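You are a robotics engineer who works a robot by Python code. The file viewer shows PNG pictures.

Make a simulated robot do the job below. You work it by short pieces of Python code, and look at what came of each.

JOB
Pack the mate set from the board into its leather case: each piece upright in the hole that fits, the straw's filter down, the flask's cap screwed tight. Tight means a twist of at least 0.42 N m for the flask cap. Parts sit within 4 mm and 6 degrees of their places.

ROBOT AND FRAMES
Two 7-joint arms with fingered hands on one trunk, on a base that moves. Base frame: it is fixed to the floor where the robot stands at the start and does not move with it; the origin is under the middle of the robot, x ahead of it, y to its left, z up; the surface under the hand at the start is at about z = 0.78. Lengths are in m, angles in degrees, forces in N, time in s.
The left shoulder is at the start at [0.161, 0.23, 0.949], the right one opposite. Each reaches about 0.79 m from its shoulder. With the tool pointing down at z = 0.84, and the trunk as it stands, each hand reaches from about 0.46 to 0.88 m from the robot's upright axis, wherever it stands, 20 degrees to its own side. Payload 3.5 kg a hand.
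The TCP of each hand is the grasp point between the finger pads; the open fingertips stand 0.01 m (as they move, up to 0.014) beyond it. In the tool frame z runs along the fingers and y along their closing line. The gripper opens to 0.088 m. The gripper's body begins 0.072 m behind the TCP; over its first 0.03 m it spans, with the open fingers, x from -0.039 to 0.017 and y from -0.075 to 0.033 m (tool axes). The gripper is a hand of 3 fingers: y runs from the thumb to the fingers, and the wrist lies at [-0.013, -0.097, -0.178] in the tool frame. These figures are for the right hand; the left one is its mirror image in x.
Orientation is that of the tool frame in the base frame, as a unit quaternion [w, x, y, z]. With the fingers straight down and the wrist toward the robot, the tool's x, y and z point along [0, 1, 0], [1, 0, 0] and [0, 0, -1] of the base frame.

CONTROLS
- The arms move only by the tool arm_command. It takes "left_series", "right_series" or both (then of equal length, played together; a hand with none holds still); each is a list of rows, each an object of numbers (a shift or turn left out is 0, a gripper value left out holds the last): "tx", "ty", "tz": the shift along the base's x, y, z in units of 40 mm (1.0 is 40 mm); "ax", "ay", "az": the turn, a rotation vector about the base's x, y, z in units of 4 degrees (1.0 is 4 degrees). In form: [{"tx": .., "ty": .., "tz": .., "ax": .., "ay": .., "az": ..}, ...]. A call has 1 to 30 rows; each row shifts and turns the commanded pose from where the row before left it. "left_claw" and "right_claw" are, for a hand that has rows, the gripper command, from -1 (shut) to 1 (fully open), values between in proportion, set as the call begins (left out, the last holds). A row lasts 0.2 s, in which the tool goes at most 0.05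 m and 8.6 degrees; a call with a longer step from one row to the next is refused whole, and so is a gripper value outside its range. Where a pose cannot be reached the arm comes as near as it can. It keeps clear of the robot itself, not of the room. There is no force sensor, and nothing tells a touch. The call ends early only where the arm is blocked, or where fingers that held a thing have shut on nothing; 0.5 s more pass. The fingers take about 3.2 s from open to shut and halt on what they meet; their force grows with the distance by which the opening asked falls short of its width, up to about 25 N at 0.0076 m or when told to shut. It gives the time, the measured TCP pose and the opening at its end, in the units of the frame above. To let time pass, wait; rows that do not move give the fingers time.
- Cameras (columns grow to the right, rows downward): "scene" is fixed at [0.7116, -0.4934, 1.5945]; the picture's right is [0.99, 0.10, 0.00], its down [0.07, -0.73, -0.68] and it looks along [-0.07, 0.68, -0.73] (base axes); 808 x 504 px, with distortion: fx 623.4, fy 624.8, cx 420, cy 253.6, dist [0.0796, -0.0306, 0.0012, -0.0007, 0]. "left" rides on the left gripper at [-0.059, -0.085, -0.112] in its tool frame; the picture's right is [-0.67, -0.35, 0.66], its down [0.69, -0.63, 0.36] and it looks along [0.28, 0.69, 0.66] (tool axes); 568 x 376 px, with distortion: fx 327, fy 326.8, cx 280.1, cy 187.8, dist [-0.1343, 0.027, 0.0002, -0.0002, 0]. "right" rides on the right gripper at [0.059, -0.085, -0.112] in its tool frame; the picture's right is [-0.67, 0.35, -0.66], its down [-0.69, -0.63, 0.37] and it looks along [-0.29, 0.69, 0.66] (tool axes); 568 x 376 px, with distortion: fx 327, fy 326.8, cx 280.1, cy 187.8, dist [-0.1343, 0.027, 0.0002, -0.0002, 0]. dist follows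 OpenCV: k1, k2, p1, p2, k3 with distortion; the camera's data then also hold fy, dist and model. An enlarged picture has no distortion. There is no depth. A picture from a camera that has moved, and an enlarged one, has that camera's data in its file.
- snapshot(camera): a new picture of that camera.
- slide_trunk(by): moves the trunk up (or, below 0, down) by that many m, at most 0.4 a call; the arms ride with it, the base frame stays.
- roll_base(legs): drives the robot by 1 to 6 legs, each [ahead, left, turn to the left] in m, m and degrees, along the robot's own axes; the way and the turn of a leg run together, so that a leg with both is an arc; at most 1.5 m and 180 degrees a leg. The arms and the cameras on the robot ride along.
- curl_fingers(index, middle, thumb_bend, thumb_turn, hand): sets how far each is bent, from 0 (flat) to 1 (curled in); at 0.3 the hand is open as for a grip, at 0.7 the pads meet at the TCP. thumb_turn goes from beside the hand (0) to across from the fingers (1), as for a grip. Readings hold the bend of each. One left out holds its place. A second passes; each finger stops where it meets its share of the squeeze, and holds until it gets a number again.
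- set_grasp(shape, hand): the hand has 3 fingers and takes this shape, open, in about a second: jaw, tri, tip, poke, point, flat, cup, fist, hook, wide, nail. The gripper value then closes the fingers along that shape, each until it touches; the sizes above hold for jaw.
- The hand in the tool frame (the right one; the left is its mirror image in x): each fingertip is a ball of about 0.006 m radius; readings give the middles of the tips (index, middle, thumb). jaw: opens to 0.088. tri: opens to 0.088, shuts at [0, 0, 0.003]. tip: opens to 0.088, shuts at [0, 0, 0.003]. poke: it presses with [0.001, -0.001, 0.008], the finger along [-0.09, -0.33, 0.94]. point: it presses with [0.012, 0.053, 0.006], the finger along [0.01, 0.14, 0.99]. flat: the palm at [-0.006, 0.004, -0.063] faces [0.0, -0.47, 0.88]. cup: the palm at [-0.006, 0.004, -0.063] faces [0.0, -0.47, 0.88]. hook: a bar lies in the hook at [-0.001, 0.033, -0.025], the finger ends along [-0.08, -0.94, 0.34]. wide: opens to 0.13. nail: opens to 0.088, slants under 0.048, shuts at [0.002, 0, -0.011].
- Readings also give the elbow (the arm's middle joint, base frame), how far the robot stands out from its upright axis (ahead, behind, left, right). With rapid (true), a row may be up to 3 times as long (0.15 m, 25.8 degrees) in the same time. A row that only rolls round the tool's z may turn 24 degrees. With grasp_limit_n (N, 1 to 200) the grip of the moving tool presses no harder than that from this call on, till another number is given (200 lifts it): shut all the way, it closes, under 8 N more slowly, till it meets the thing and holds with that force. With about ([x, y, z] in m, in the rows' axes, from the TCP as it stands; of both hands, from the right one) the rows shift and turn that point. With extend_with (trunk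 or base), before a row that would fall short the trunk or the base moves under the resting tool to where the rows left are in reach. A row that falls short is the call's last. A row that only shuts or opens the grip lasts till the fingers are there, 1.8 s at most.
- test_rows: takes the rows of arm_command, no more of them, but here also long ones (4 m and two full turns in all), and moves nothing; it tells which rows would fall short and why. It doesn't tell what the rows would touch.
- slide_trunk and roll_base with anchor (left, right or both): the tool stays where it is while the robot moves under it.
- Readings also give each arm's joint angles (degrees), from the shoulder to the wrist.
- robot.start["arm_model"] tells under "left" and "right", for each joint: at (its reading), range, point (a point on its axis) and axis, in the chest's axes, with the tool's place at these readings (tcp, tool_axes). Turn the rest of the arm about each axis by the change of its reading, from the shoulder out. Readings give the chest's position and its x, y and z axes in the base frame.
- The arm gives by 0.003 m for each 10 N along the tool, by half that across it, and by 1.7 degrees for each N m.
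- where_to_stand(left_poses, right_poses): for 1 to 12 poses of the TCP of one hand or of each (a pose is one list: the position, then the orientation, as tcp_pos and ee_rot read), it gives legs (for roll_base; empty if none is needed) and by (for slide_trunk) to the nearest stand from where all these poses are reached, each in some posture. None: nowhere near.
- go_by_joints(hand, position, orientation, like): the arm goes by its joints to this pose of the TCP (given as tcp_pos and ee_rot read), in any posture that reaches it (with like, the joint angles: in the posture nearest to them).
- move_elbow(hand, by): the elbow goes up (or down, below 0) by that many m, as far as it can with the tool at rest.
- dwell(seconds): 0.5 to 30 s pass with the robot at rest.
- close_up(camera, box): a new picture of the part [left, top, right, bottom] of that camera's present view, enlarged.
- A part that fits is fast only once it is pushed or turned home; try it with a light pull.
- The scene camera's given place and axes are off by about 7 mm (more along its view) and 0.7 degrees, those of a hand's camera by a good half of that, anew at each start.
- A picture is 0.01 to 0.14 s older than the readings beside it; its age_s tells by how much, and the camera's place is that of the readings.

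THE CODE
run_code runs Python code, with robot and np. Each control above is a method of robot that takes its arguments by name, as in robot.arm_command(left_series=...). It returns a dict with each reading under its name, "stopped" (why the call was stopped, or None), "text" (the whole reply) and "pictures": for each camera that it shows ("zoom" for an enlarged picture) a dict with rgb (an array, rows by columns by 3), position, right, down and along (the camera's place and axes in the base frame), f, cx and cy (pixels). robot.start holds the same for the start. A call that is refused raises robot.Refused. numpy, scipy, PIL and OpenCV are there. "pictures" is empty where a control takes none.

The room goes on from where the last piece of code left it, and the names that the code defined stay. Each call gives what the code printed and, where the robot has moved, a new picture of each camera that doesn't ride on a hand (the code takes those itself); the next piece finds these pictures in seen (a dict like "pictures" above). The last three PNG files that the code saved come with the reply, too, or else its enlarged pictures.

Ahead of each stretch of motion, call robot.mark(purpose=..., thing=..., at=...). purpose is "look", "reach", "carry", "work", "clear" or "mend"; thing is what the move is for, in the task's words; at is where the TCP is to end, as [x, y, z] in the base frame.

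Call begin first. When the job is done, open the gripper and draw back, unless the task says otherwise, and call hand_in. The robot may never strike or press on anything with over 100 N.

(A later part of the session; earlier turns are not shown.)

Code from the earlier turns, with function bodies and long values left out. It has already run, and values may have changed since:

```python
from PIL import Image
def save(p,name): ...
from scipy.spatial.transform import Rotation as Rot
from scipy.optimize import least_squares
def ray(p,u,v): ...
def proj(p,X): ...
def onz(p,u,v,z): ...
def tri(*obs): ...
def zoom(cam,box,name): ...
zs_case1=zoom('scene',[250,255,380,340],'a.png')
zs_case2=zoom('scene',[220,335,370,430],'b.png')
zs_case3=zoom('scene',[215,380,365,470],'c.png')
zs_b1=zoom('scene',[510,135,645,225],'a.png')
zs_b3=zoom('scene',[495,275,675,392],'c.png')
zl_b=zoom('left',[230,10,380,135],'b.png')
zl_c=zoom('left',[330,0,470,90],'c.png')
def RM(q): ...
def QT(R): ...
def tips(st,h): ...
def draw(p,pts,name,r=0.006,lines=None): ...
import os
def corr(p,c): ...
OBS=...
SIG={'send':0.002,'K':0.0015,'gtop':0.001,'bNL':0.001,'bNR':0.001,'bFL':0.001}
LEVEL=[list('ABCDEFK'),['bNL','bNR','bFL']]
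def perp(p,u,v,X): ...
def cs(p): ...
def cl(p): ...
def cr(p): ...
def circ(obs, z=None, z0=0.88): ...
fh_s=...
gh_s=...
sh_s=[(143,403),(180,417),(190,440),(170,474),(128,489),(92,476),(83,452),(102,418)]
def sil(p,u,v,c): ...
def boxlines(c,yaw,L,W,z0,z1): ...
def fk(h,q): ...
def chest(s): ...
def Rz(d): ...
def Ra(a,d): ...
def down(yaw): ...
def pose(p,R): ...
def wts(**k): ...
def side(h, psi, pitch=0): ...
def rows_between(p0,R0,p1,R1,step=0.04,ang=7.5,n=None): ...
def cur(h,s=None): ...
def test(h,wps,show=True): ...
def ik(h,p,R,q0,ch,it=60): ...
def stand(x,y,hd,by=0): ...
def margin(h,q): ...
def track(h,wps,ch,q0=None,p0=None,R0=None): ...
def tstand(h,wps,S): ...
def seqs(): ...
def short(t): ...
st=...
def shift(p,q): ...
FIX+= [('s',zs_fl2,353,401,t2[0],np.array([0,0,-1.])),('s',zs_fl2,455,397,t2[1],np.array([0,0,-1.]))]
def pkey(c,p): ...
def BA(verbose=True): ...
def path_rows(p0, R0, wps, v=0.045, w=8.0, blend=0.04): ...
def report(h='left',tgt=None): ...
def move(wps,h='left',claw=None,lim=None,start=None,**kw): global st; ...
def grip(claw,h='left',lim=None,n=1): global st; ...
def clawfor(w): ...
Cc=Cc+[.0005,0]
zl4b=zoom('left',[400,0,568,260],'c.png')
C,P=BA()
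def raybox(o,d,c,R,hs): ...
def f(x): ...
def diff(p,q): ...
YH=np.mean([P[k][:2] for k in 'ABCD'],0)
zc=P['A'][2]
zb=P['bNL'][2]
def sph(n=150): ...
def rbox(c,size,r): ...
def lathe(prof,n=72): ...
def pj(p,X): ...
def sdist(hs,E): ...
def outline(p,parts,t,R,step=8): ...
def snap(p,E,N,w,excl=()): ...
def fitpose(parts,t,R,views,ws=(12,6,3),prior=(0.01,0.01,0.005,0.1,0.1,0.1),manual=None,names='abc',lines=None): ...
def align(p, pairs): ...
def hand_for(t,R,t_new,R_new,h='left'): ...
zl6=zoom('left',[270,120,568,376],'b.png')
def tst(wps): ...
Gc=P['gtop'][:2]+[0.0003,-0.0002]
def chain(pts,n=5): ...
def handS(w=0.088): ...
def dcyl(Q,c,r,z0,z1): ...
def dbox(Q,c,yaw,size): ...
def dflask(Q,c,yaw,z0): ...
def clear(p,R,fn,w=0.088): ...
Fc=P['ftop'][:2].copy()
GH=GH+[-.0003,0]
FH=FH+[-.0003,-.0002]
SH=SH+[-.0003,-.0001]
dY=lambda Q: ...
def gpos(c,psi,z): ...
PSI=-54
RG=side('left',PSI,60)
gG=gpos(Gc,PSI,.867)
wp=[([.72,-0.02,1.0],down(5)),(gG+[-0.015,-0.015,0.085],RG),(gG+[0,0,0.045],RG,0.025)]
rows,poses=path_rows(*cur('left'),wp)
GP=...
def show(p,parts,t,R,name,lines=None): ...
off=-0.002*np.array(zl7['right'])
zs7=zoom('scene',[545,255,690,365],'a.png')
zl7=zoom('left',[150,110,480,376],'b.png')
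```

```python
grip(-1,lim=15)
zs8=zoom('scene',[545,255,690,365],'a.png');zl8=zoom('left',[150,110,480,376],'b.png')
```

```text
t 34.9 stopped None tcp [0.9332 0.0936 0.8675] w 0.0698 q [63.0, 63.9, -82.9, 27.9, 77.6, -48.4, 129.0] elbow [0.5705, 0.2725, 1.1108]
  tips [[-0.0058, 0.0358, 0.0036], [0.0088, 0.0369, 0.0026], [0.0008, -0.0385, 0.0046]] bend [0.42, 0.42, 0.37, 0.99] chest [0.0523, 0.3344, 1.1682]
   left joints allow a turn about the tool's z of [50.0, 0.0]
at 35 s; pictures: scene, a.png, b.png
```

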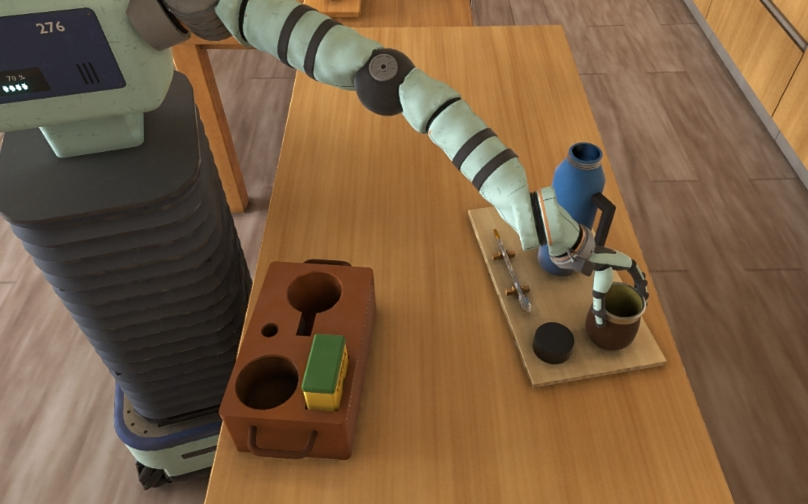

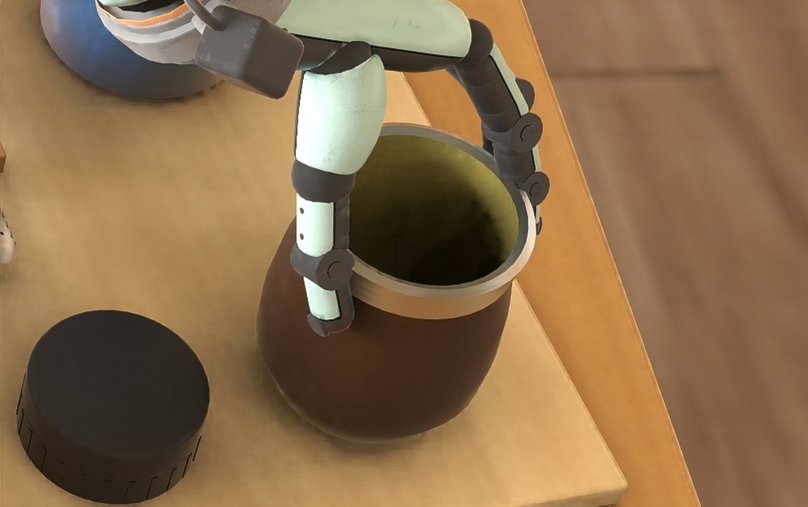

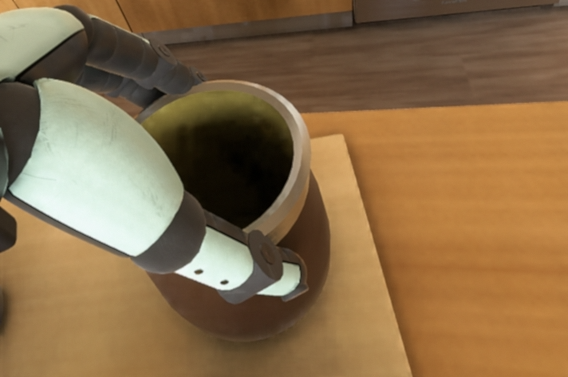

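```python
p,R=cur('left');tG=np.array([*Gc,zb])+off*0.5;RGo=np.eye(3);GREL=(R.T@(tG-p),R.T@RGo)
D=Rz(-105-PSI);tp,tR=hand_for(tG,RGo,[*GH,zc+0.016],D)
robot.mark(purpose='carry',thing='mate gourd',at=[float(tp[0]),float(tp[1]),0.903])
wp=[(p+[-0.003,-0.003,0.05],R,0.02),([.70,-.02,1.04],Rz(-28)@R),([tp[0]+0.005,tp[1]+0.003,1.04],tR),(tp,tR,0.025)]
rows,poses=path_rows(p,R,wp,v=0.04);print(len(rows),min(clear(a,b,lambda Q:dflask(Q,Fc,-56.6,zb),.07) for a,b in poses),min(dY((GP[0]@GREL[1].T+GREL[0])@b.T+a).min() for a,b in poses))
move(wp,v=0.04)
def held(REL,h='left'):
    p,R=cur(h);return p+R@REL[0],R@REL[1]
GP=[lathe([(0.023,0),(0.030,0.006),(0.0345,0.013),(0.0372,0.023),(0.0376,0.035),(0.0375,0.048),(0.0358,0.061),(0.0335,0.075)]),lathe([(0.035,0.079),(0.036,0.090),(0.034,0.092)])]
def ring(c,r,z): return [np.array([c[0]+r*np.cos(a),c[1]+r*np.sin(a),z]) for a in np.linspace(0,2*np.pi,60)]
zs9=zoom('scene',[205,315,355,425],'a.png');zl9=zoom('left',[150,110,480,376],'b.png')
show(cs(zs9),GP,*held(GREL),'a.png',[ring(GH,.0416,zc)]);show(cl(zl9),GP,*held(GREL),'b.png',[ring(GH,.0416,zc)]);print(held(GREL)[0],GH)
```

```text
21 0.0146 0.019495879342010847
t 40.2 stopped None tcp [ 0.4541 -0.0912  0.9736] w 0.0712 q [85.1, 66.8, -84.7, 117.7, 67.7, -92.5, 172.0] elbow [0.5657, 0.2474, 1.2011]
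  err mm [-0.4 -0.9 -0.3] deg [-0.14  0.37  0.32]
  tips [[-0.0038, 0.037, 0.0047], [0.0095, 0.0358, 0.0027], [0.0016, -0.0382, 0.0044]] bend [0.41, 0.42, 0.36, 0.99] chest [0.0513, 0.334, 1.168]
   left joints allow a turn about the tool's z of [360.0, 0.0]
[ 0.4559 -0.0853  0.9012] [ 0.4568 -0.0843]
at 40 s; pictures: scene, a.png, b.png
```

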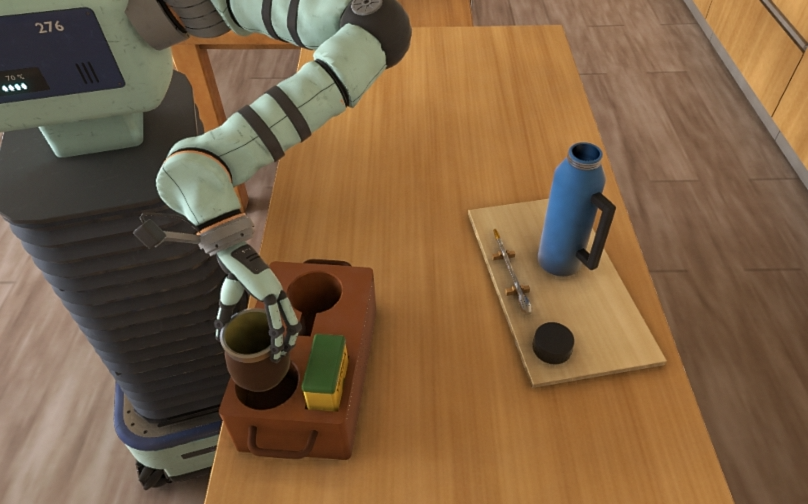

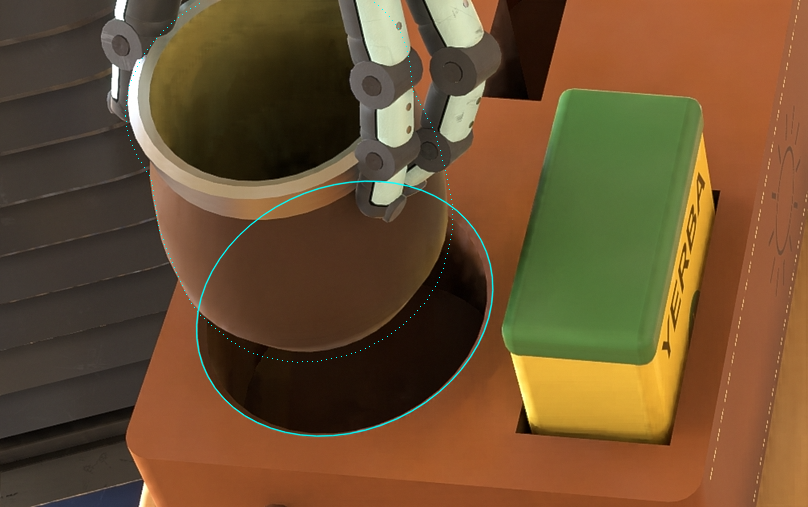

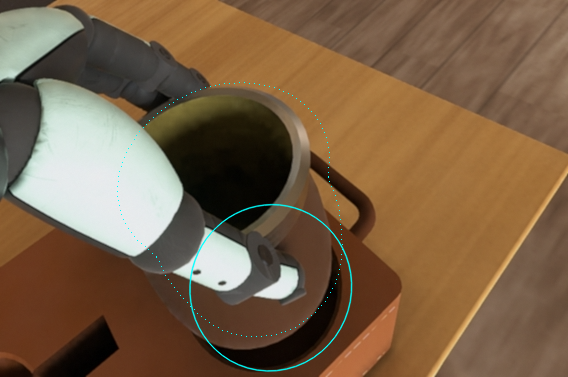

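```python
zl9b=zoom('left',[130,290,260,376],'b.png');zl9c=zoom('left',[270,250,460,376],'c.png');zs9=zoom('scene',[195,295,345,425],'a.png')
print(proj(cl(zl9b),np.array([P['E'],P['F']])),proj(cs(zs9),tips(st,'left')))
```

```text
[[329.61   305.286 ]
 [280.2183 206.0993]] [[423.8666 255.8756]
 [443.4114 231.6356]
 [221.1338 175.9941]]
at 40 s; pictures: b.png, c.png, a.png
```

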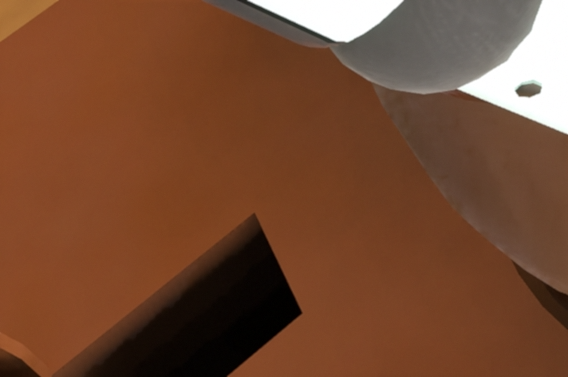

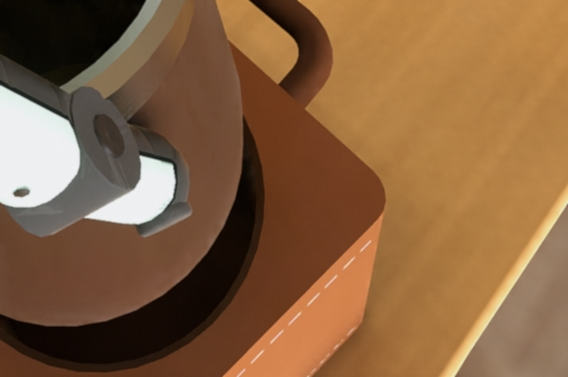

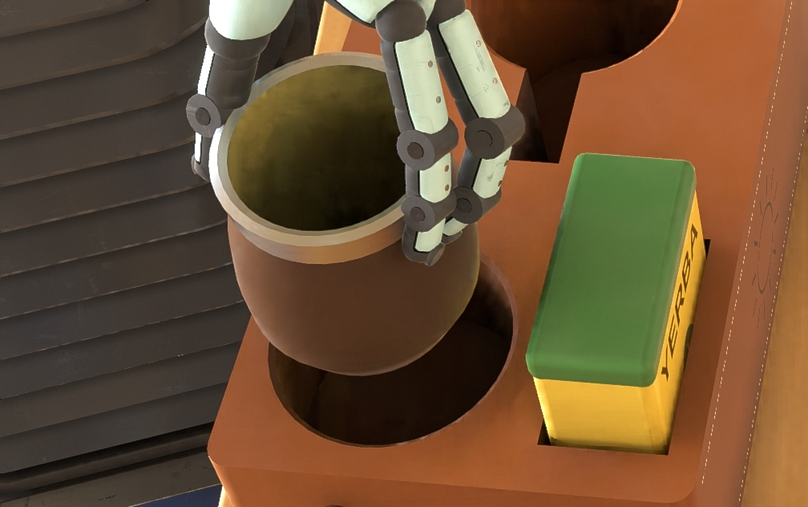

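```python
OBS['E']+=[('l',zl9b,302,313)];OBS['F']+=[('l',zl9b,255,213.5)];OBS['bNR']+=[('l',zl7,343,133),('l',zl8,344,135)]
OBS['M']=[('l',zl9c,385,198),('s',zs9,210,461),('s',zs_case3,26,190)];SIG['M']=0.001;LEVEL[0].append('M')
Pold=dict(P);C,P=BA()
def refresh():
    global zc,zb,FH,GH,SH,YH,Fc,Cc
    zc=P['A'][2];zb=P['bNL'][2];YH=np.mean([P[k][:2] for k in 'ABCD'],0)
    FH=circ([(cs(zs_case1),fh_s)],zc)[0][:2];GH=circ([(cs(zs_case2),gh_s)],zc)[0][:2];SH=circ([(cs(zs_case1),sh_s)],zc)[0][:2]
    Fc=P['ftop'][:2].copy()
    Cc=circ([(cs(zs_b3),[(182,320),(205,360),(240,380),(280,387),(320,376),(347,348)])],zb+0.0025)[0][:2]
    print(zc,zb,FH,GH,SH,YH,Fc,Cc)
refresh()
print('rim inner',circ([(cs(zs9),[(340,65),(290,75),(250,105),(229,150),(232,185),(260,218),(310,231),(360,224),(400,203)]),(cl(zl9),[(160,112),(190,99),(225,95),(260,103),(285,127),(293,160),(284,190),(262,217)])],z0=0.985))
show(cs(zs9),GP,*held(GREL),'a.png',[ring(GH,.0416,zc)]);draw(cl(zl9c),[],'c.png',lines=[ring(GH,.0416,zc)]);draw(cl(zl6),[],'b.png',lines=[[P[k] for k in 'ABCDA'],ring(GH,.0416,zc)])
```

```text
cost 20.1 tipoff -0.0018
s [-0.0082  0.0008 -0.0036] [ 0.0866 -0.3338 -0.1017]
l [0.0039 0.0033 0.0004] [-0.025   0.0876  0.0187]
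r [-0.0046  0.0018  0.0067] [-0.1966 -0.0163  0.4261]
l [ 0.3748 -0.0616  1.1028] [ 0.0006 -0.      0.0001] [ 0.0185  0.1321 -0.0875]
l [0.4    0.2515 1.2254] [-0.      0.0001 -0.0001] [-0.0269  0.0128  0.0444]
l [0.4326 0.0701 1.4271] [-0.      0.0001 -0.    ] [-0.0034 -0.0089  0.0413]
l [0.7461 0.3556 1.0798] [-0.0002 -0.      0.0002] [ 0.0022 -0.0741  0.0011]
l [0.8608 0.0483 0.9961] [-0. -0.  0.] [ 0.0035 -0.0038 -0.0007]
l [0.8611 0.0484 0.9956] [ 0.      0.0001 -0.    ] [-0.0224  0.0136  0.0051]
r [ 0.3571 -0.0547  1.2173] [ 0.     -0.0003  0.0001] [0.0265 0.0347 0.0695]
A [ 0.5136 -0.0358  0.8815] [0.0005 0.0006 0.0017] [ 0.0002  0.0005 -0.004 ]
C [ 0.5575 -0.1179  0.8815] [0.0006 0.0006 0.0017] [ 0.0001  0.0007 -0.004 ]
E [ 0.4761 -0.0096  0.8815] [0.0005 0.0006 0.0017] [ 0.0003  0.0006 -0.0039]
bNL [0.8152 0.0032 0.7915] [0.0011 0.001  0.002 ] [-0.0001  0.0007 -0.0036]
ftop [0.8649 0.2525 1.0267] [0.0008 0.0009 0.0017] [-0.0004  0.0004 -0.004 ]
gtop [0.9296 0.099  0.8835] [0.0014 0.001  0.002 ] [-0.0003  0.0006 -0.0037]
stip [0.7509 0.3017 0.8083] [0.0009 0.0009 0.002 ] [-0.0001  0.0001 -0.0037]
M [ 0.4107 -0.1346  0.8815] [0.0008 0.0009 0.0017] 
0.8815152431849143 0.7915123933412079 [0.4856 0.0712] [ 0.4571 -0.0836] [ 0.4382 -0.0042] [ 0.5355 -0.0769] [0.8649 0.2525] [0.8451 0.0685]
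rim inner (array([ 0.4584, -0.0819,  0.0313,  0.9881]), 0.00075)
at 40 s; pictures: a.png, c.png, b.png
```

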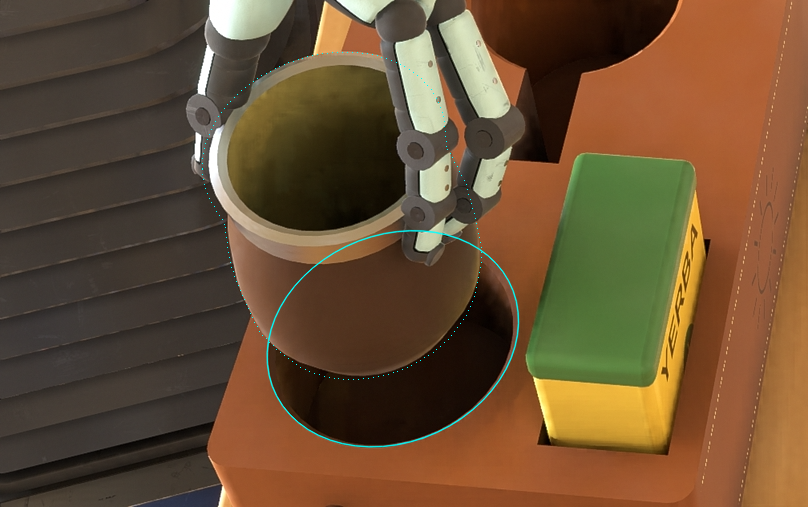

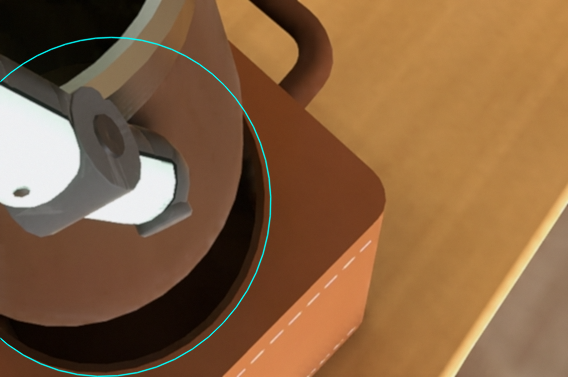

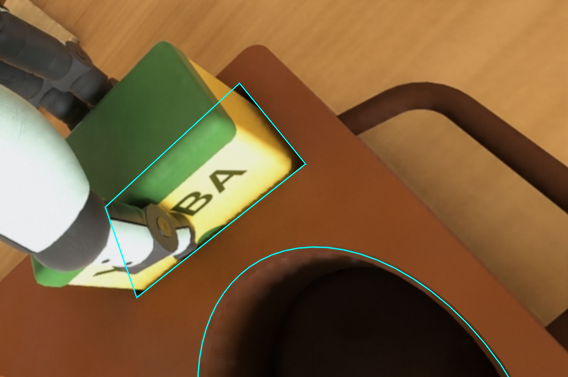

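```python
FIX=[f[:5]+(np.zeros(3),) for f in FIX]
C,P=BA();refresh()
def aligned(p,pairs):
    # pairs: (raw picture,X,u,v) of the same hand pose; gives a corrector for that pose
    def f(x): return np.concatenate([perp(corr(cl(q),x),u,v,np.array(X))/0.0002 for q,X,u,v in pairs]+[x/np.array([.0007]*3+[np.radians(.15)]*3)])
    s=least_squares(f,np.zeros(6),x_scale=.001);print('align',s.x[:3],np.degrees(s.x[3:]));return lambda q:corr(cl(q),s.x)
al=aligned(None,[(zl9b,P['E'],302,313),(zl9b,P['F'],255,213.5),(zl9c,P['M'],385,198)])
print('rim inner',circ([(cs(zs9),[(340,65),(290,75),(250,105),(229,150),(232,185),(260,218),(310,231),(360,224),(400,203)]),(al(zl9),[(160,112),(190,99),(225,95),(260,103),(285,127),(293,160),(284,190),(262,217)])],z0=0.985))
tG,RGo=fitpose(GP,held(GREL)[0]-[0,0,.007],np.eye(3),[(cs(zs9),[]),(al(zl9),[]),(al(zl9c),[]),(al(zl9b),[])],ws=(),lines=[ring(GH,.0416,zc)],
 manual=[[(345,52),(280,64),(211,175),(229,240),(243,300),(270,345),(310,369),(355,375),(405,364),(445,331),(475,285),(478,245)],[(230,86),(270,96),(300,122),(310,155),(322,200),(332,255)],[(225,30),(241,110),(239,185),(205,270),(140,312),(70,326),(10,319)],[(385,110),(440,192),(520,268)]])
```

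```text
cost 20.9 tipoff -0.0
s [-0.008   0.0019 -0.0029] [ 0.0695 -0.3312 -0.1086]
l [0.0049 0.0039 0.0015] [-0.0176  0.0716  0.0153]
r [-0.0058  0.0024  0.0079] [-0.1974  0.0087  0.4138]
l [ 0.3748 -0.0616  1.1028] [0.0005 0.     0.0001] [ 0.0031  0.1001 -0.074 ]
l [0.4    0.2515 1.2254] [-0.      0.0001 -0.0001] [-0.0185  0.0328  0.043 ]
l [0.4326 0.0701 1.4271] [-0.  0. -0.] [ 0.0088 -0.0093  0.0323]
l [0.7461 0.3556 1.0798] [-0.0002 -0.      0.0002] [ 0.0096 -0.0832 -0.004 ]
l [0.8608 0.0483 0.9961] [-0.  0.  0.] [-0.0026 -0.0107  0.0014]
l [0.8611 0.0484 0.9956] [ 0.      0.0001 -0.    ] [-0.0284  0.0066  0.0071]
r [ 0.3571 -0.0547  1.2173] [ 0.0001 -0.0002  0.0001] [0.0235 0.0509 0.0667]
A [ 0.5137 -0.0361  0.8797] [0.0005 0.0006 0.0008] [ 0.0001 -0.0003 -0.0018]
C [ 0.5576 -0.1182  0.8796] [0.0006 0.0006 0.0008] [ 0.0002 -0.0003 -0.0018]
E [ 0.4762 -0.0098  0.8797] [0.0005 0.0006 0.0008] [ 0.0001 -0.0003 -0.0018]
bNL [0.8155 0.0029 0.7897] [0.0011 0.0009 0.0014] [ 0.0003 -0.0003 -0.0018]
ftop [0.8652 0.2524 1.025 ] [0.0008 0.0009 0.0009] [ 0.0003 -0.0001 -0.0017]
gtop [0.9299 0.0988 0.8817] [0.0013 0.001  0.0014] [ 0.0003 -0.0002 -0.0018]
stip [0.7512 0.3017 0.8064] [0.0009 0.0009 0.0013] [ 0.0002 -0.0001 -0.0019]
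0.879673231584779 0.7897119238840902 [0.4857 0.0709] [ 0.4572 -0.0839] [ 0.4383 -0.0045] [ 0.5357 -0.0772] [0.8652 0.2524] [0.8454 0.0682]
align [ 0.0006 -0.0002  0.0001] [ 0.0072  0.0304 -0.2164]
rim inner (array([ 0.4581, -0.0828,  0.0313,  0.9867]), 0.00054)
fit [ 0.452  -0.0824  0.8966] rot [0.88 3.76 7.75] axis [ 0.0664 -0.0109  0.9977] n [12, 6, 7, 3] med px 0.69
at 40 s; pictures: a.png, b.png, c.png
```

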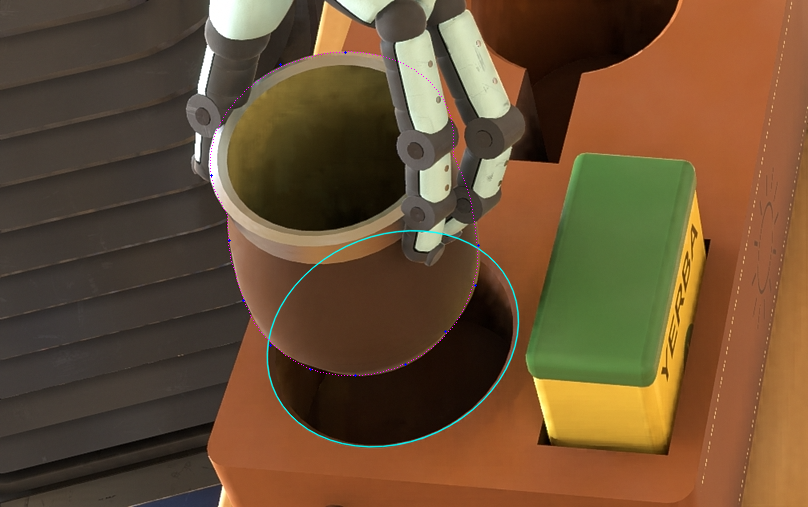

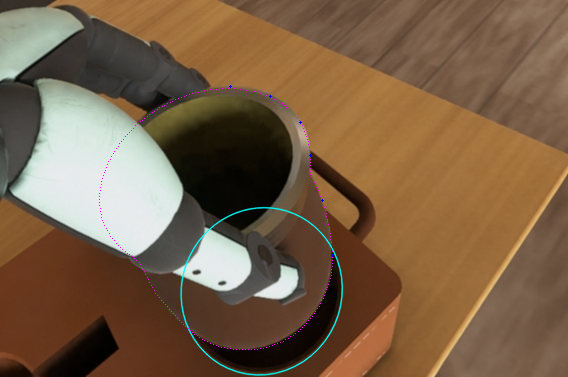

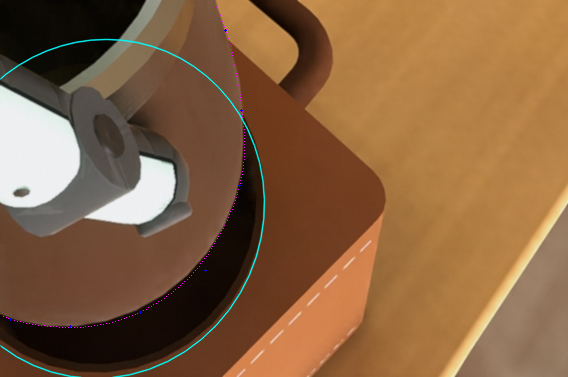

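```python
def tilt_only(R):
    a=R[:,2];v=np.cross([0,0,1.],a);n=np.linalg.norm(v);return Rot.from_rotvec(v/max(n,1e-9)*np.arcsin(n)).as_matrix()
RGo=tilt_only(RGo);p,R=cur('left');GREL=(R.T@(tG-p),R.T@RGo)
a=hand_for(tG,RGo,[*GH,0.885],Rz(-5));b=hand_for(tG,RGo,[*GH,0.862],Rz(-5));c=hand_for(tG,RGo,[*GH,0.8245],Rz(-5))
print(clear(*c,dY,.07),clear(*c,dY,.082),tst([a,b,c]))
move([a+(0.01,),b+(0.012,)])
zs9=zoom('scene',[205,315,355,425],'a.png');zl9=zoom('left',[150,110,480,376],'b.png');os.remove('c.png')
show(cs(zs9),GP,*held(GREL),'a.png',[ring(GH,.0416,zc)]);show(cl(zl9),GP,*held(GREL),'b.png',[ring(GH,.0416,zc)]);print(held(GREL)[0],GH)
```

```text
0.0094 0.0075 ok
t 41.9 stopped None tcp [ 0.4537 -0.0903  0.939 ] w 0.0718 q [80.1, 65.3, -86.3, 117.4, 56.8, -89.1, 169.7] elbow [0.5681, 0.2439, 1.1752]
  err mm [ 0.2  1.2 -0. ] deg [0.14 0.3  0.02]
  tips [[-0.0038, 0.037, 0.0047], [0.0101, 0.0364, 0.0049], [-0.0011, -0.0382, 0.0042]] bend [0.4, 0.43, 0.36, 0.98] chest [0.0513, 0.3341, 1.1681]
   left joints allow a turn about the tool's z of [360.0, -10.0]
[ 0.457  -0.0825  0.862 ] [ 0.4572 -0.0839]
at 42 s; pictures: scene, a.png, b.png
```

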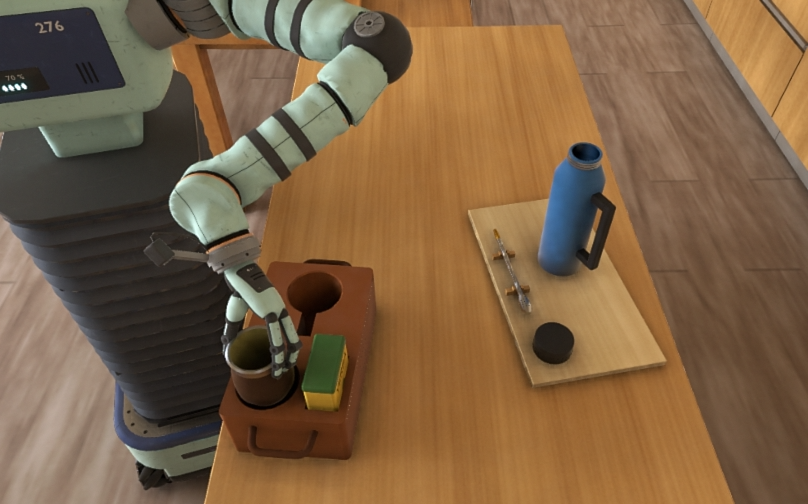

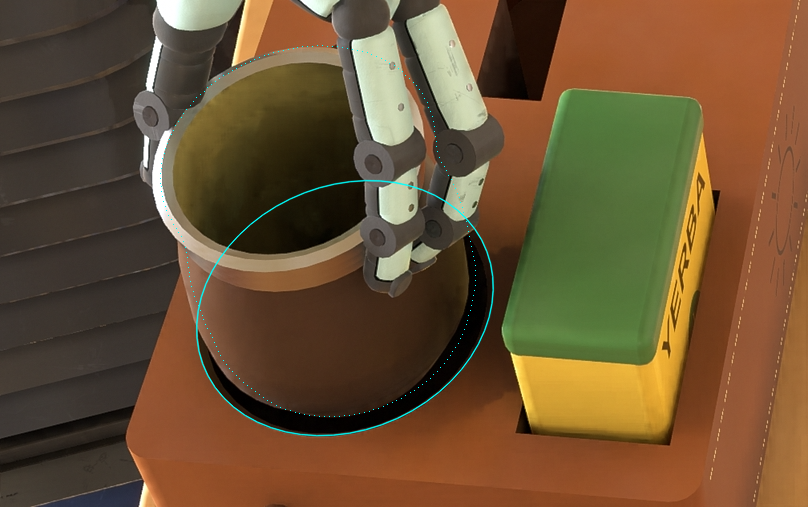

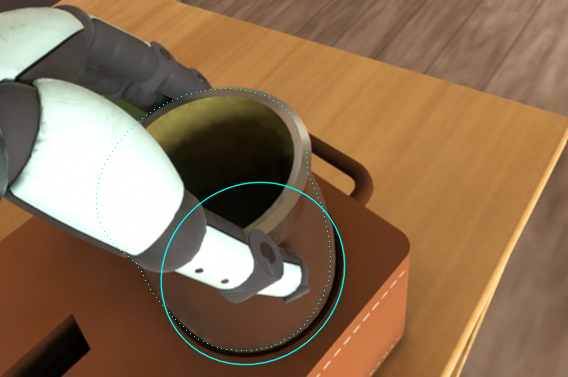

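```python
p,R=cur('left')
move([(p+[0.0012,-0.0003,-0.005],R,0.006),(p+[0.0008,-0.0003,-0.030],R,0.012),(p+[0.0005,-0.0003,-0.038],R,0.006)])
zs9=zoom('scene',[205,315,355,425],'a.png');zl9=zoom('left',[150,110,480,376],'b.png')
show(cs(zs9),GP,*held(GREL),'a.png',[ring(GH,.0416,zc)]);show(cl(zl9),GP,*held(GREL),'b.png',[ring(GH,.0416,zc)]);print(held(GREL)[0],GH)
```

```text
t 43.8 stopped None tcp [ 0.4546 -0.0893  0.9047] w 0.069 q [67.8, 61.9, -76.6, 114.4, 50.7, -90.8, 165.8] elbow [0.5658, 0.2558, 1.1254]
  err mm [0.4 1.3 3.7] deg [-0.18 -0.03 -0.24]
  tips [[-0.0042, 0.0377, 0.0049], [0.0093, 0.0356, 0.0039], [0.0, -0.0373, 0.0028]] bend [0.41, 0.43, 0.38, 0.99] chest [0.0509, 0.3344, 1.167]
   left joints allow a turn about the tool's z of [350.0, -70.0]
[ 0.458  -0.0817  0.8276] [ 0.4572 -0.0839]
at 44 s; pictures: scene, a.png, b.png
```

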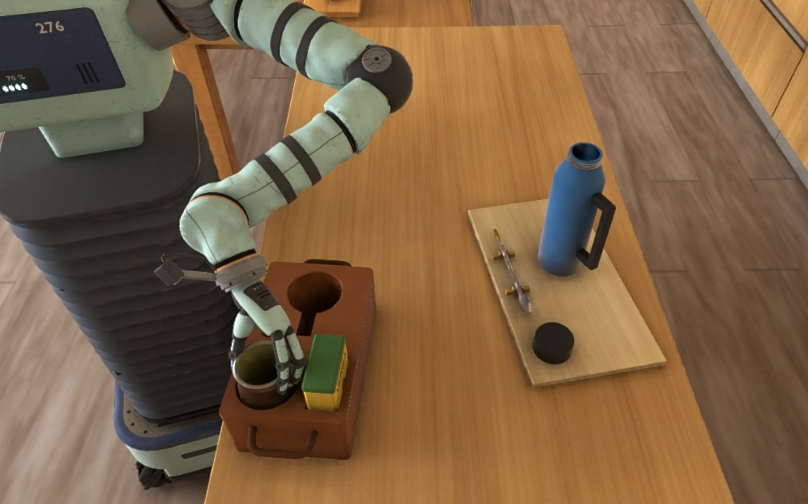

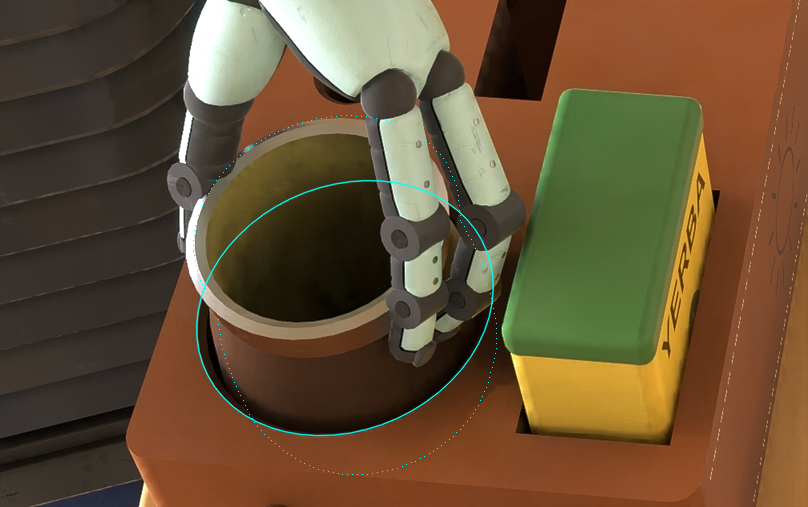

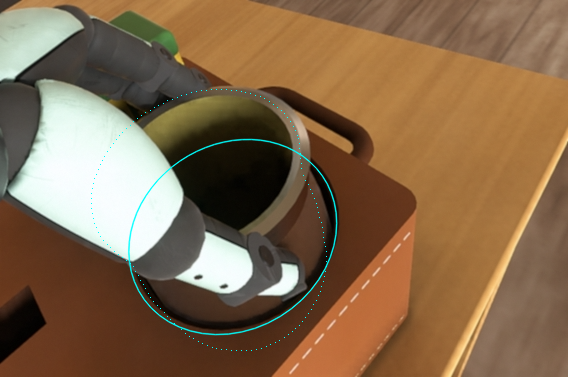

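```python
p,R=cur('left')
robot.mark(purpose='clear',thing='mate gourd',at=(p+[0,0.015,0.07]).tolist())
grip(clawfor(0.085))
move([(p+[0,0.004,0.035],R,0.02),(p+[0.003,0.015,0.075],Rz(-6)@R,0.03)])
zs9=zoom('scene',[220,335,370,430],'a.png');zl9=robot.snapshot(camera='left')['pictures']['left']
show(cs(zs9),GP,[*GH,0.826],np.eye(3),'a.png',[ring(GH,.0416,zc),[P[k] for k in 'ABCDA']]);show(cl(zl9),GP,[*GH,0.826],np.eye(3),'b.png',[ring(GH,.0416,zc)])
```

```text
t 45.3 stopped None tcp [ 0.4534 -0.0915  0.9022] w 0.083 q [67.6, 61.6, -76.8, 114.2, 50.5, -90.7, 165.9] elbow [0.5646, 0.2483, 1.1256]
  tips [[-0.0048, 0.048, 0.0019], [0.0099, 0.0479, 0.0029], [0.0, -0.0489, 0.0019]] bend [0.33, 0.32, 0.31, 0.97] chest [0.0506, 0.3328, 1.1681]
   left joints allow a turn about the tool's z of [350.0, -70.0]
t 46.8 stopped None tcp [ 0.459  -0.0723  0.9791] w 0.0834 q [69.0, 71.6, -67.4, 122.9, 59.3, -88.6, 154.0] elbow [0.5806, 0.2892, 1.1643]
  err mm [ 1.4  2.  -0.6] deg [ 0.07 -0.39 -0.27]
  tips [[-0.0048, 0.048, 0.0019], [0.0099, 0.0479, 0.0029], [0.0, -0.0489, 0.0019]] bend [0.33, 0.32, 0.31, 0.97] chest [0.0508, 0.3333, 1.1686]
   left joints allow a turn about the tool's z of [360.0, -20.0]
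at 47 s; pictures: scene, a.png, b.png
```

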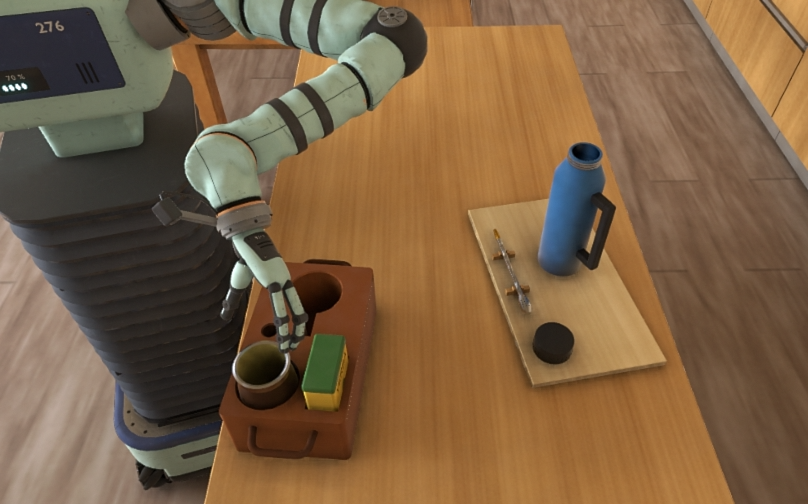

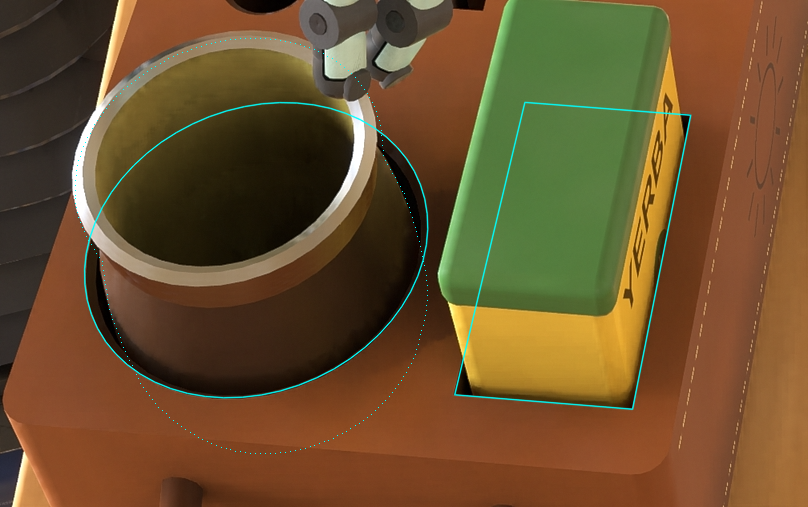

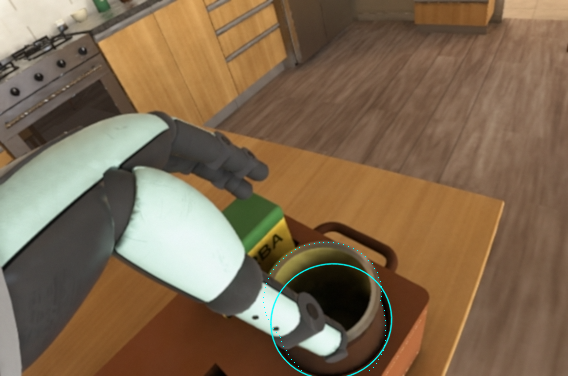

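```python
def circ3(obs,c0,r=None):
    def f(x):
        n=np.array([x[3],x[4],1.]);out=[]
        for p,L in obs:
            for u,v in L:
                o,d=ray(p,u,v);X=o+d*((x[:3]-o)@n)/(d@n);out.append(np.linalg.norm(X-x[:3])-(r or x[5]))
        return np.array(out)
    s=least_squares(f,list(c0)+[0,0,0.03]);return s.x[:3],np.degrees(s.x[3:5]).round(2),round(r or s.x[5],4),round(np.std(s.fun),5)
fl_s=[(330,222),(400,243),(250,237),(190,277),(150,330)]
for z in (0.822,0.825,0.828): print(z,[round(float(np.linalg.norm(onz(cs(zs_case2),u,v,z)[:2]-GH)),4) for u,v in fl_s])
zs10=zoom('scene',[205,325,340,415],'a.png');zl10=zoom('left',[230,225,430,376],'b.png')
```

```text
0.822 [0.0422, 0.0418, 0.0418, 0.0411, 0.041]
0.825 [0.0404, 0.0406, 0.0398, 0.0392, 0.0397]
0.828 [0.0386, 0.0395, 0.0378, 0.0374, 0.0385]
at 47 s; pictures: a.png, b.png
```

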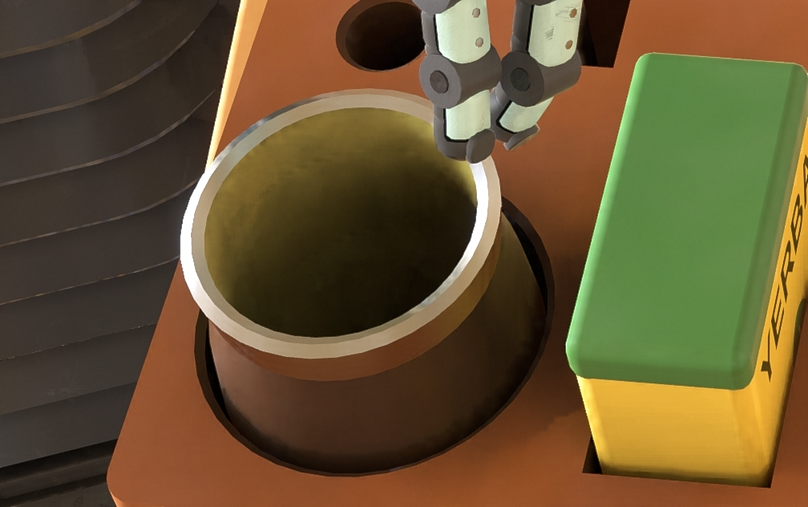

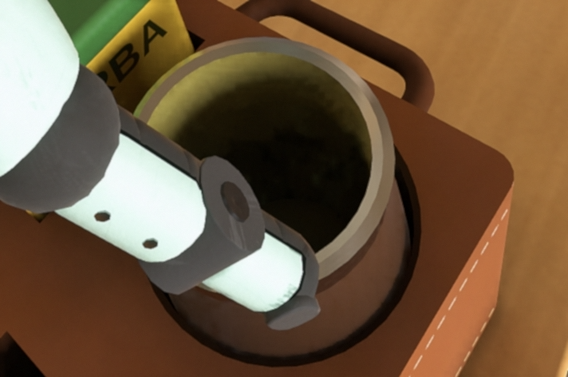

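```python
al=aligned(None,[(zl10,P['M'],513,172),(zl10,P['F'],7,333),(zl10,P['D'],205,38)])
print(circ3([(cs(zs10),[(365,108),(300,121),(240,160),(211,205),(205,245),(220,292),(260,325),(320,337),(390,323),(445,283),(473,235),(476,190),(420,117)]),(al(zl10),[(147,122),(175,82),(215,59),(255,51),(305,61),(345,90),(368,130),(371,170),(358,210),(330,243)])],[*GH,.917]),GH)
print('on board',circ3([(cs(zs_b3),[(537,41),(600,57),(642,95),(651,130),(632,167),(575,183),(510,164),(473,127),(465,95),(487,55)]),(cl(zl_c),[(172,30),(158,72),(117,108),(77,120),(58,102),(70,66),(112,22),(152,9)])],[*Gc,.88]),zb)
print('flask',[sil(cs(zs_b1),u,v,Fc) for u,v in [(218,505),(250,340),(281,193),(346,124),(564,255),(496,505),(546,120),(347,118)]])
print([sil(cl(zl4b),u,v,Fc) for u,v in [(66,40),(72,55),(98,81),(110,115),(128,155),(200,218),(296,296),(186,3),(275,10),(400,228)]])
ht=tri((cs(zs_b1),590,408),(cl(zl_b),250,24))[0];print(ht,np.degrees(np.arctan2(ht[1]-Fc[1],ht[0]-Fc[0])))
for y0 in (-56.6,-35,-15,0,15,33):
    w=[([.68,.08,1.08],down(-20)),([*Fc,1.07],down(y0)),([*Fc,1.012],down(y0)),([*Fc,1.06],down(y0)),([*FH,1.125],down(y0-32.5)),([*FH,1.01],down(y0-32.5))]
    print(y0,tst(w),[q.round().tolist() for q,e,_ in track('left',w,chest(st))][2::3])
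```

```text
align [-0.0001 -0.001   0.0012] [-0.2632 -0.0465 -0.2604]
(array([ 0.4569, -0.0832,  0.9188]), array([-0.21, -0.24]), np.float64(0.0304), np.float64(0.0002)) [ 0.4572 -0.0839]
on board (array([0.9303, 0.0984, 0.8818]), array([-1.6 ,  0.15]), np.float64(0.0303), np.float64(0.00056)) 0.7897119238840902
flask [array([0.0379, 0.8678]), array([0.0381, 0.9325]), array([0.0377, 0.9855]), array([0.0247, 1.0113]), array([0.0379, 0.9836]), array([0.0385, 0.891 ]), array([0.0245, 1.0246]), array([0.0248, 1.0132])]
[array([0.02  , 1.0285]), array([0.0223, 1.0241]), array([0.0229, 1.0111]), array([0.0293, 0.9996]), array([0.0369, 0.9833]), array([0.0386, 0.9283]), array([0.0392, 0.8097]), array([0.0176, 1.0045]), array([0.0398, 0.9814]), array([0.0403, 0.8037])]
[0.9052 0.1912 0.9764] -56.86277356008273
-56.6 ok [[64.0, 109.0, -88.0, 62.0, 157.0, -50.0, -26.0], [63.0, 104.0, -60.0, 132.0, 92.0, -51.0, 47.0]]
-35 ok [[64.0, 112.0, -84.0, 73.0, 125.0, -41.0, 17.0], [63.0, 100.0, -57.0, 137.0, 83.0, -70.0, 86.0]]
-15 ok [[63.0, 112.0, -80.0, 78.0, 102.0, -50.0, 59.0], [66.0, 93.0, -57.0, 138.0, 87.0, -95.0, 117.0]]
0 ok [[63.0, 109.0, -78.0, 79.0, 95.0, -63.0, 82.0], [70.0, 87.0, -60.0, 137.0, 96.0, -113.0, 140.0]]
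15 ok [[65.0, 106.0, -76.0, 76.0, 95.0, -77.0, 102.0], [75.0, 82.0, -64.0, 134.0, 109.0, -130.0, 164.0]]
33 ok [[67.0, 100.0, -75.0, 70.0, 99.0, -94.0, 121.0], [128.0, 73.0, -126.0, 129.0, 111.0, -101.0, 172.0]]
at 47 s; pictures: scene
```

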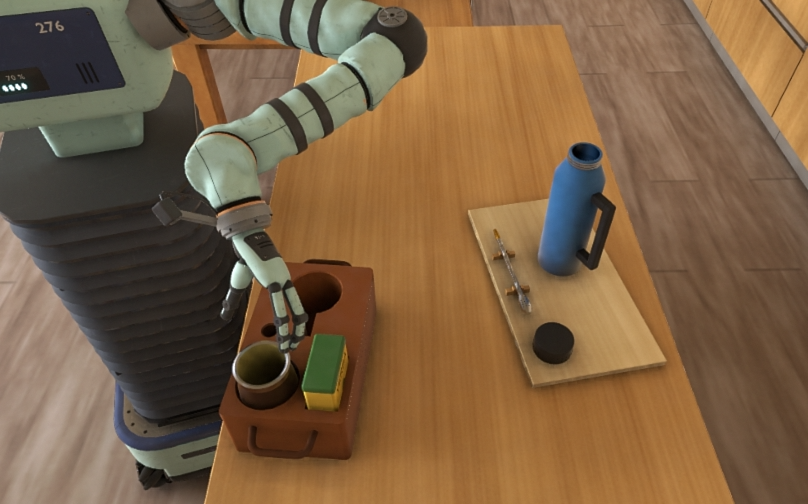

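```python
HY=-56.8;RF=down(HY);gF=np.array([*Fc,1.0165])-0.0015*RF[:,0]
robot.mark(purpose='reach',thing='flask',at=gF.tolist())
wp=[([.68,.12,1.08],down(-35)),(gF+[-0.005,-0.003,0.065],RF),(gF+[0,0,0.032],RF,0.02)]
move(wp,claw=clawfor(0.074))
def hbox(r0,r1,z0,z1): return rbox([(r0+r1)/2,0,(z0+z1)/2],[r1-r0,0.0155,z1-z0],0.002)
FP=[lathe([(0.035,0),(0.038,0.003),(0.038,0.194),(0.0238,0.219)]),lathe([(0.0245,0.22),(0.0245,0.2335),(0.023,0.2353)]),hbox(.0665,.0785,.055,.186),hbox(.036,.07,.055,.067),hbox(.036,.07,.174,.186)]
zs11=zoom('scene',[480,110,680,285],'a.png');zl11=zoom('left',[230,150,568,376],'b.png')
show(cs(zs11),FP,[*Fc,zb],Rz(HY),'a.png');show(cl(zl11),FP,[*Fc,zb],Rz(HY),'b.png',[ring(Fc,.02,1.025)])
```

```text
t 50.5 stopped None tcp [0.8636 0.2514 1.049 ] w 0.0745 q [69.6, 111.9, -85.8, 62.6, 152.5, -55.9, -19.1] elbow [0.5664, 0.4694, 1.2605]
  err mm [-0.4 -0.2  0.5] deg [-0.18  0.19  0.26]
  tips [[-0.0048, 0.0428, 0.0027], [0.0095, 0.0437, 0.0032], [-0.0001, -0.0443, 0.0024]] bend [0.37, 0.36, 0.36, 0.98] chest [0.053, 0.3349, 1.1666]
   left joints allow a turn about the tool's z of [10.0, -130.0]
at 50 s; pictures: scene, a.png, b.png
```

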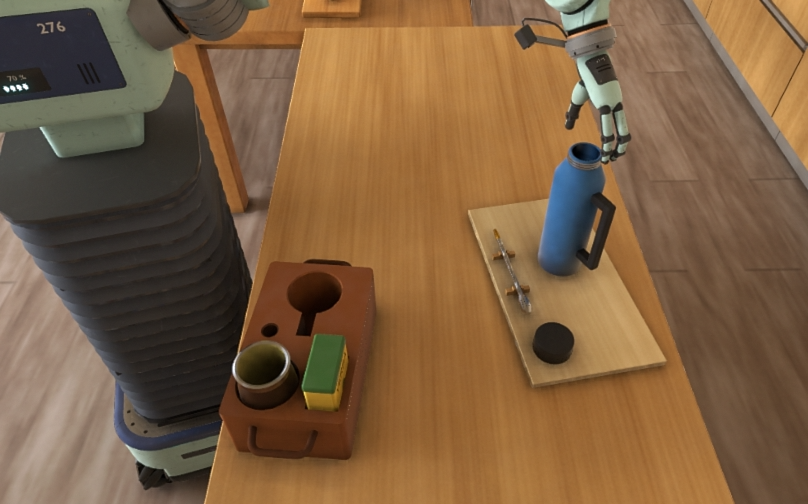

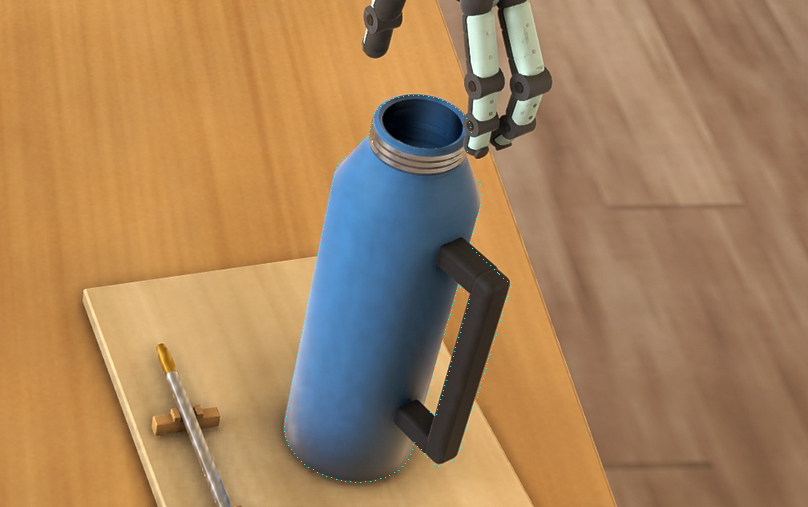

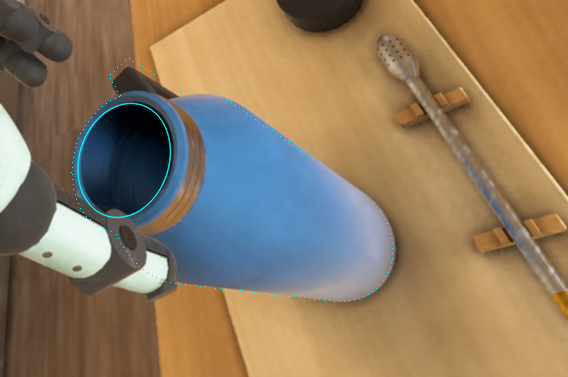

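```python
move([(gF+0.001*RF[:,1],RF,0.015)])
grip(-1,lim=200)
zs11=zoom('scene',[520,110,655,200],'a.png');zl11=zoom('left',[200,120,538,346],'b.png')
show(cs(zs11),FP,[*Fc,zb],Rz(HY),'a.png');show(cl(zl11),FP,[*Fc,zb],Rz(HY),'b.png',[ring(Fc,.02,1.025)])
```

```text
t 52.8 stopped None tcp [0.8644 0.2487 1.0174] w 0.0745 q [66.4, 110.3, -88.3, 63.3, 156.3, -50.2, -24.8] elbow [0.5701, 0.4648, 1.2558]
  err mm [-0.1 -2.   0.9] deg [-0.18  0.19 -0.21]
  tips [[-0.0048, 0.0428, 0.0027], [0.0095, 0.0437, 0.0032], [-0.0001, -0.0443, 0.0024]] bend [0.37, 0.36, 0.36, 0.98] chest [0.0529, 0.3349, 1.1666]
   left joints allow a turn about the tool's z of [0.0, -140.0]
t 55.1 stopped None tcp [0.8644 0.2487 1.0172] w 0.035 q [66.3, 110.3, -88.3, 63.4, 156.3, -50.2, -24.8] elbow [0.5701, 0.4648, 1.2558]
  tips [[-0.0054, 0.0232, 0.0032], [0.0091, 0.0237, 0.0028], [0.0004, -0.0295, 0.0025]] bend [0.55, 0.54, 0.55, 1.0] chest [0.053, 0.3348, 1.1666]
   left joints allow a turn about the tool's z of [0.0, -140.0]
at 55 s; pictures: scene, a.png, b.png
```

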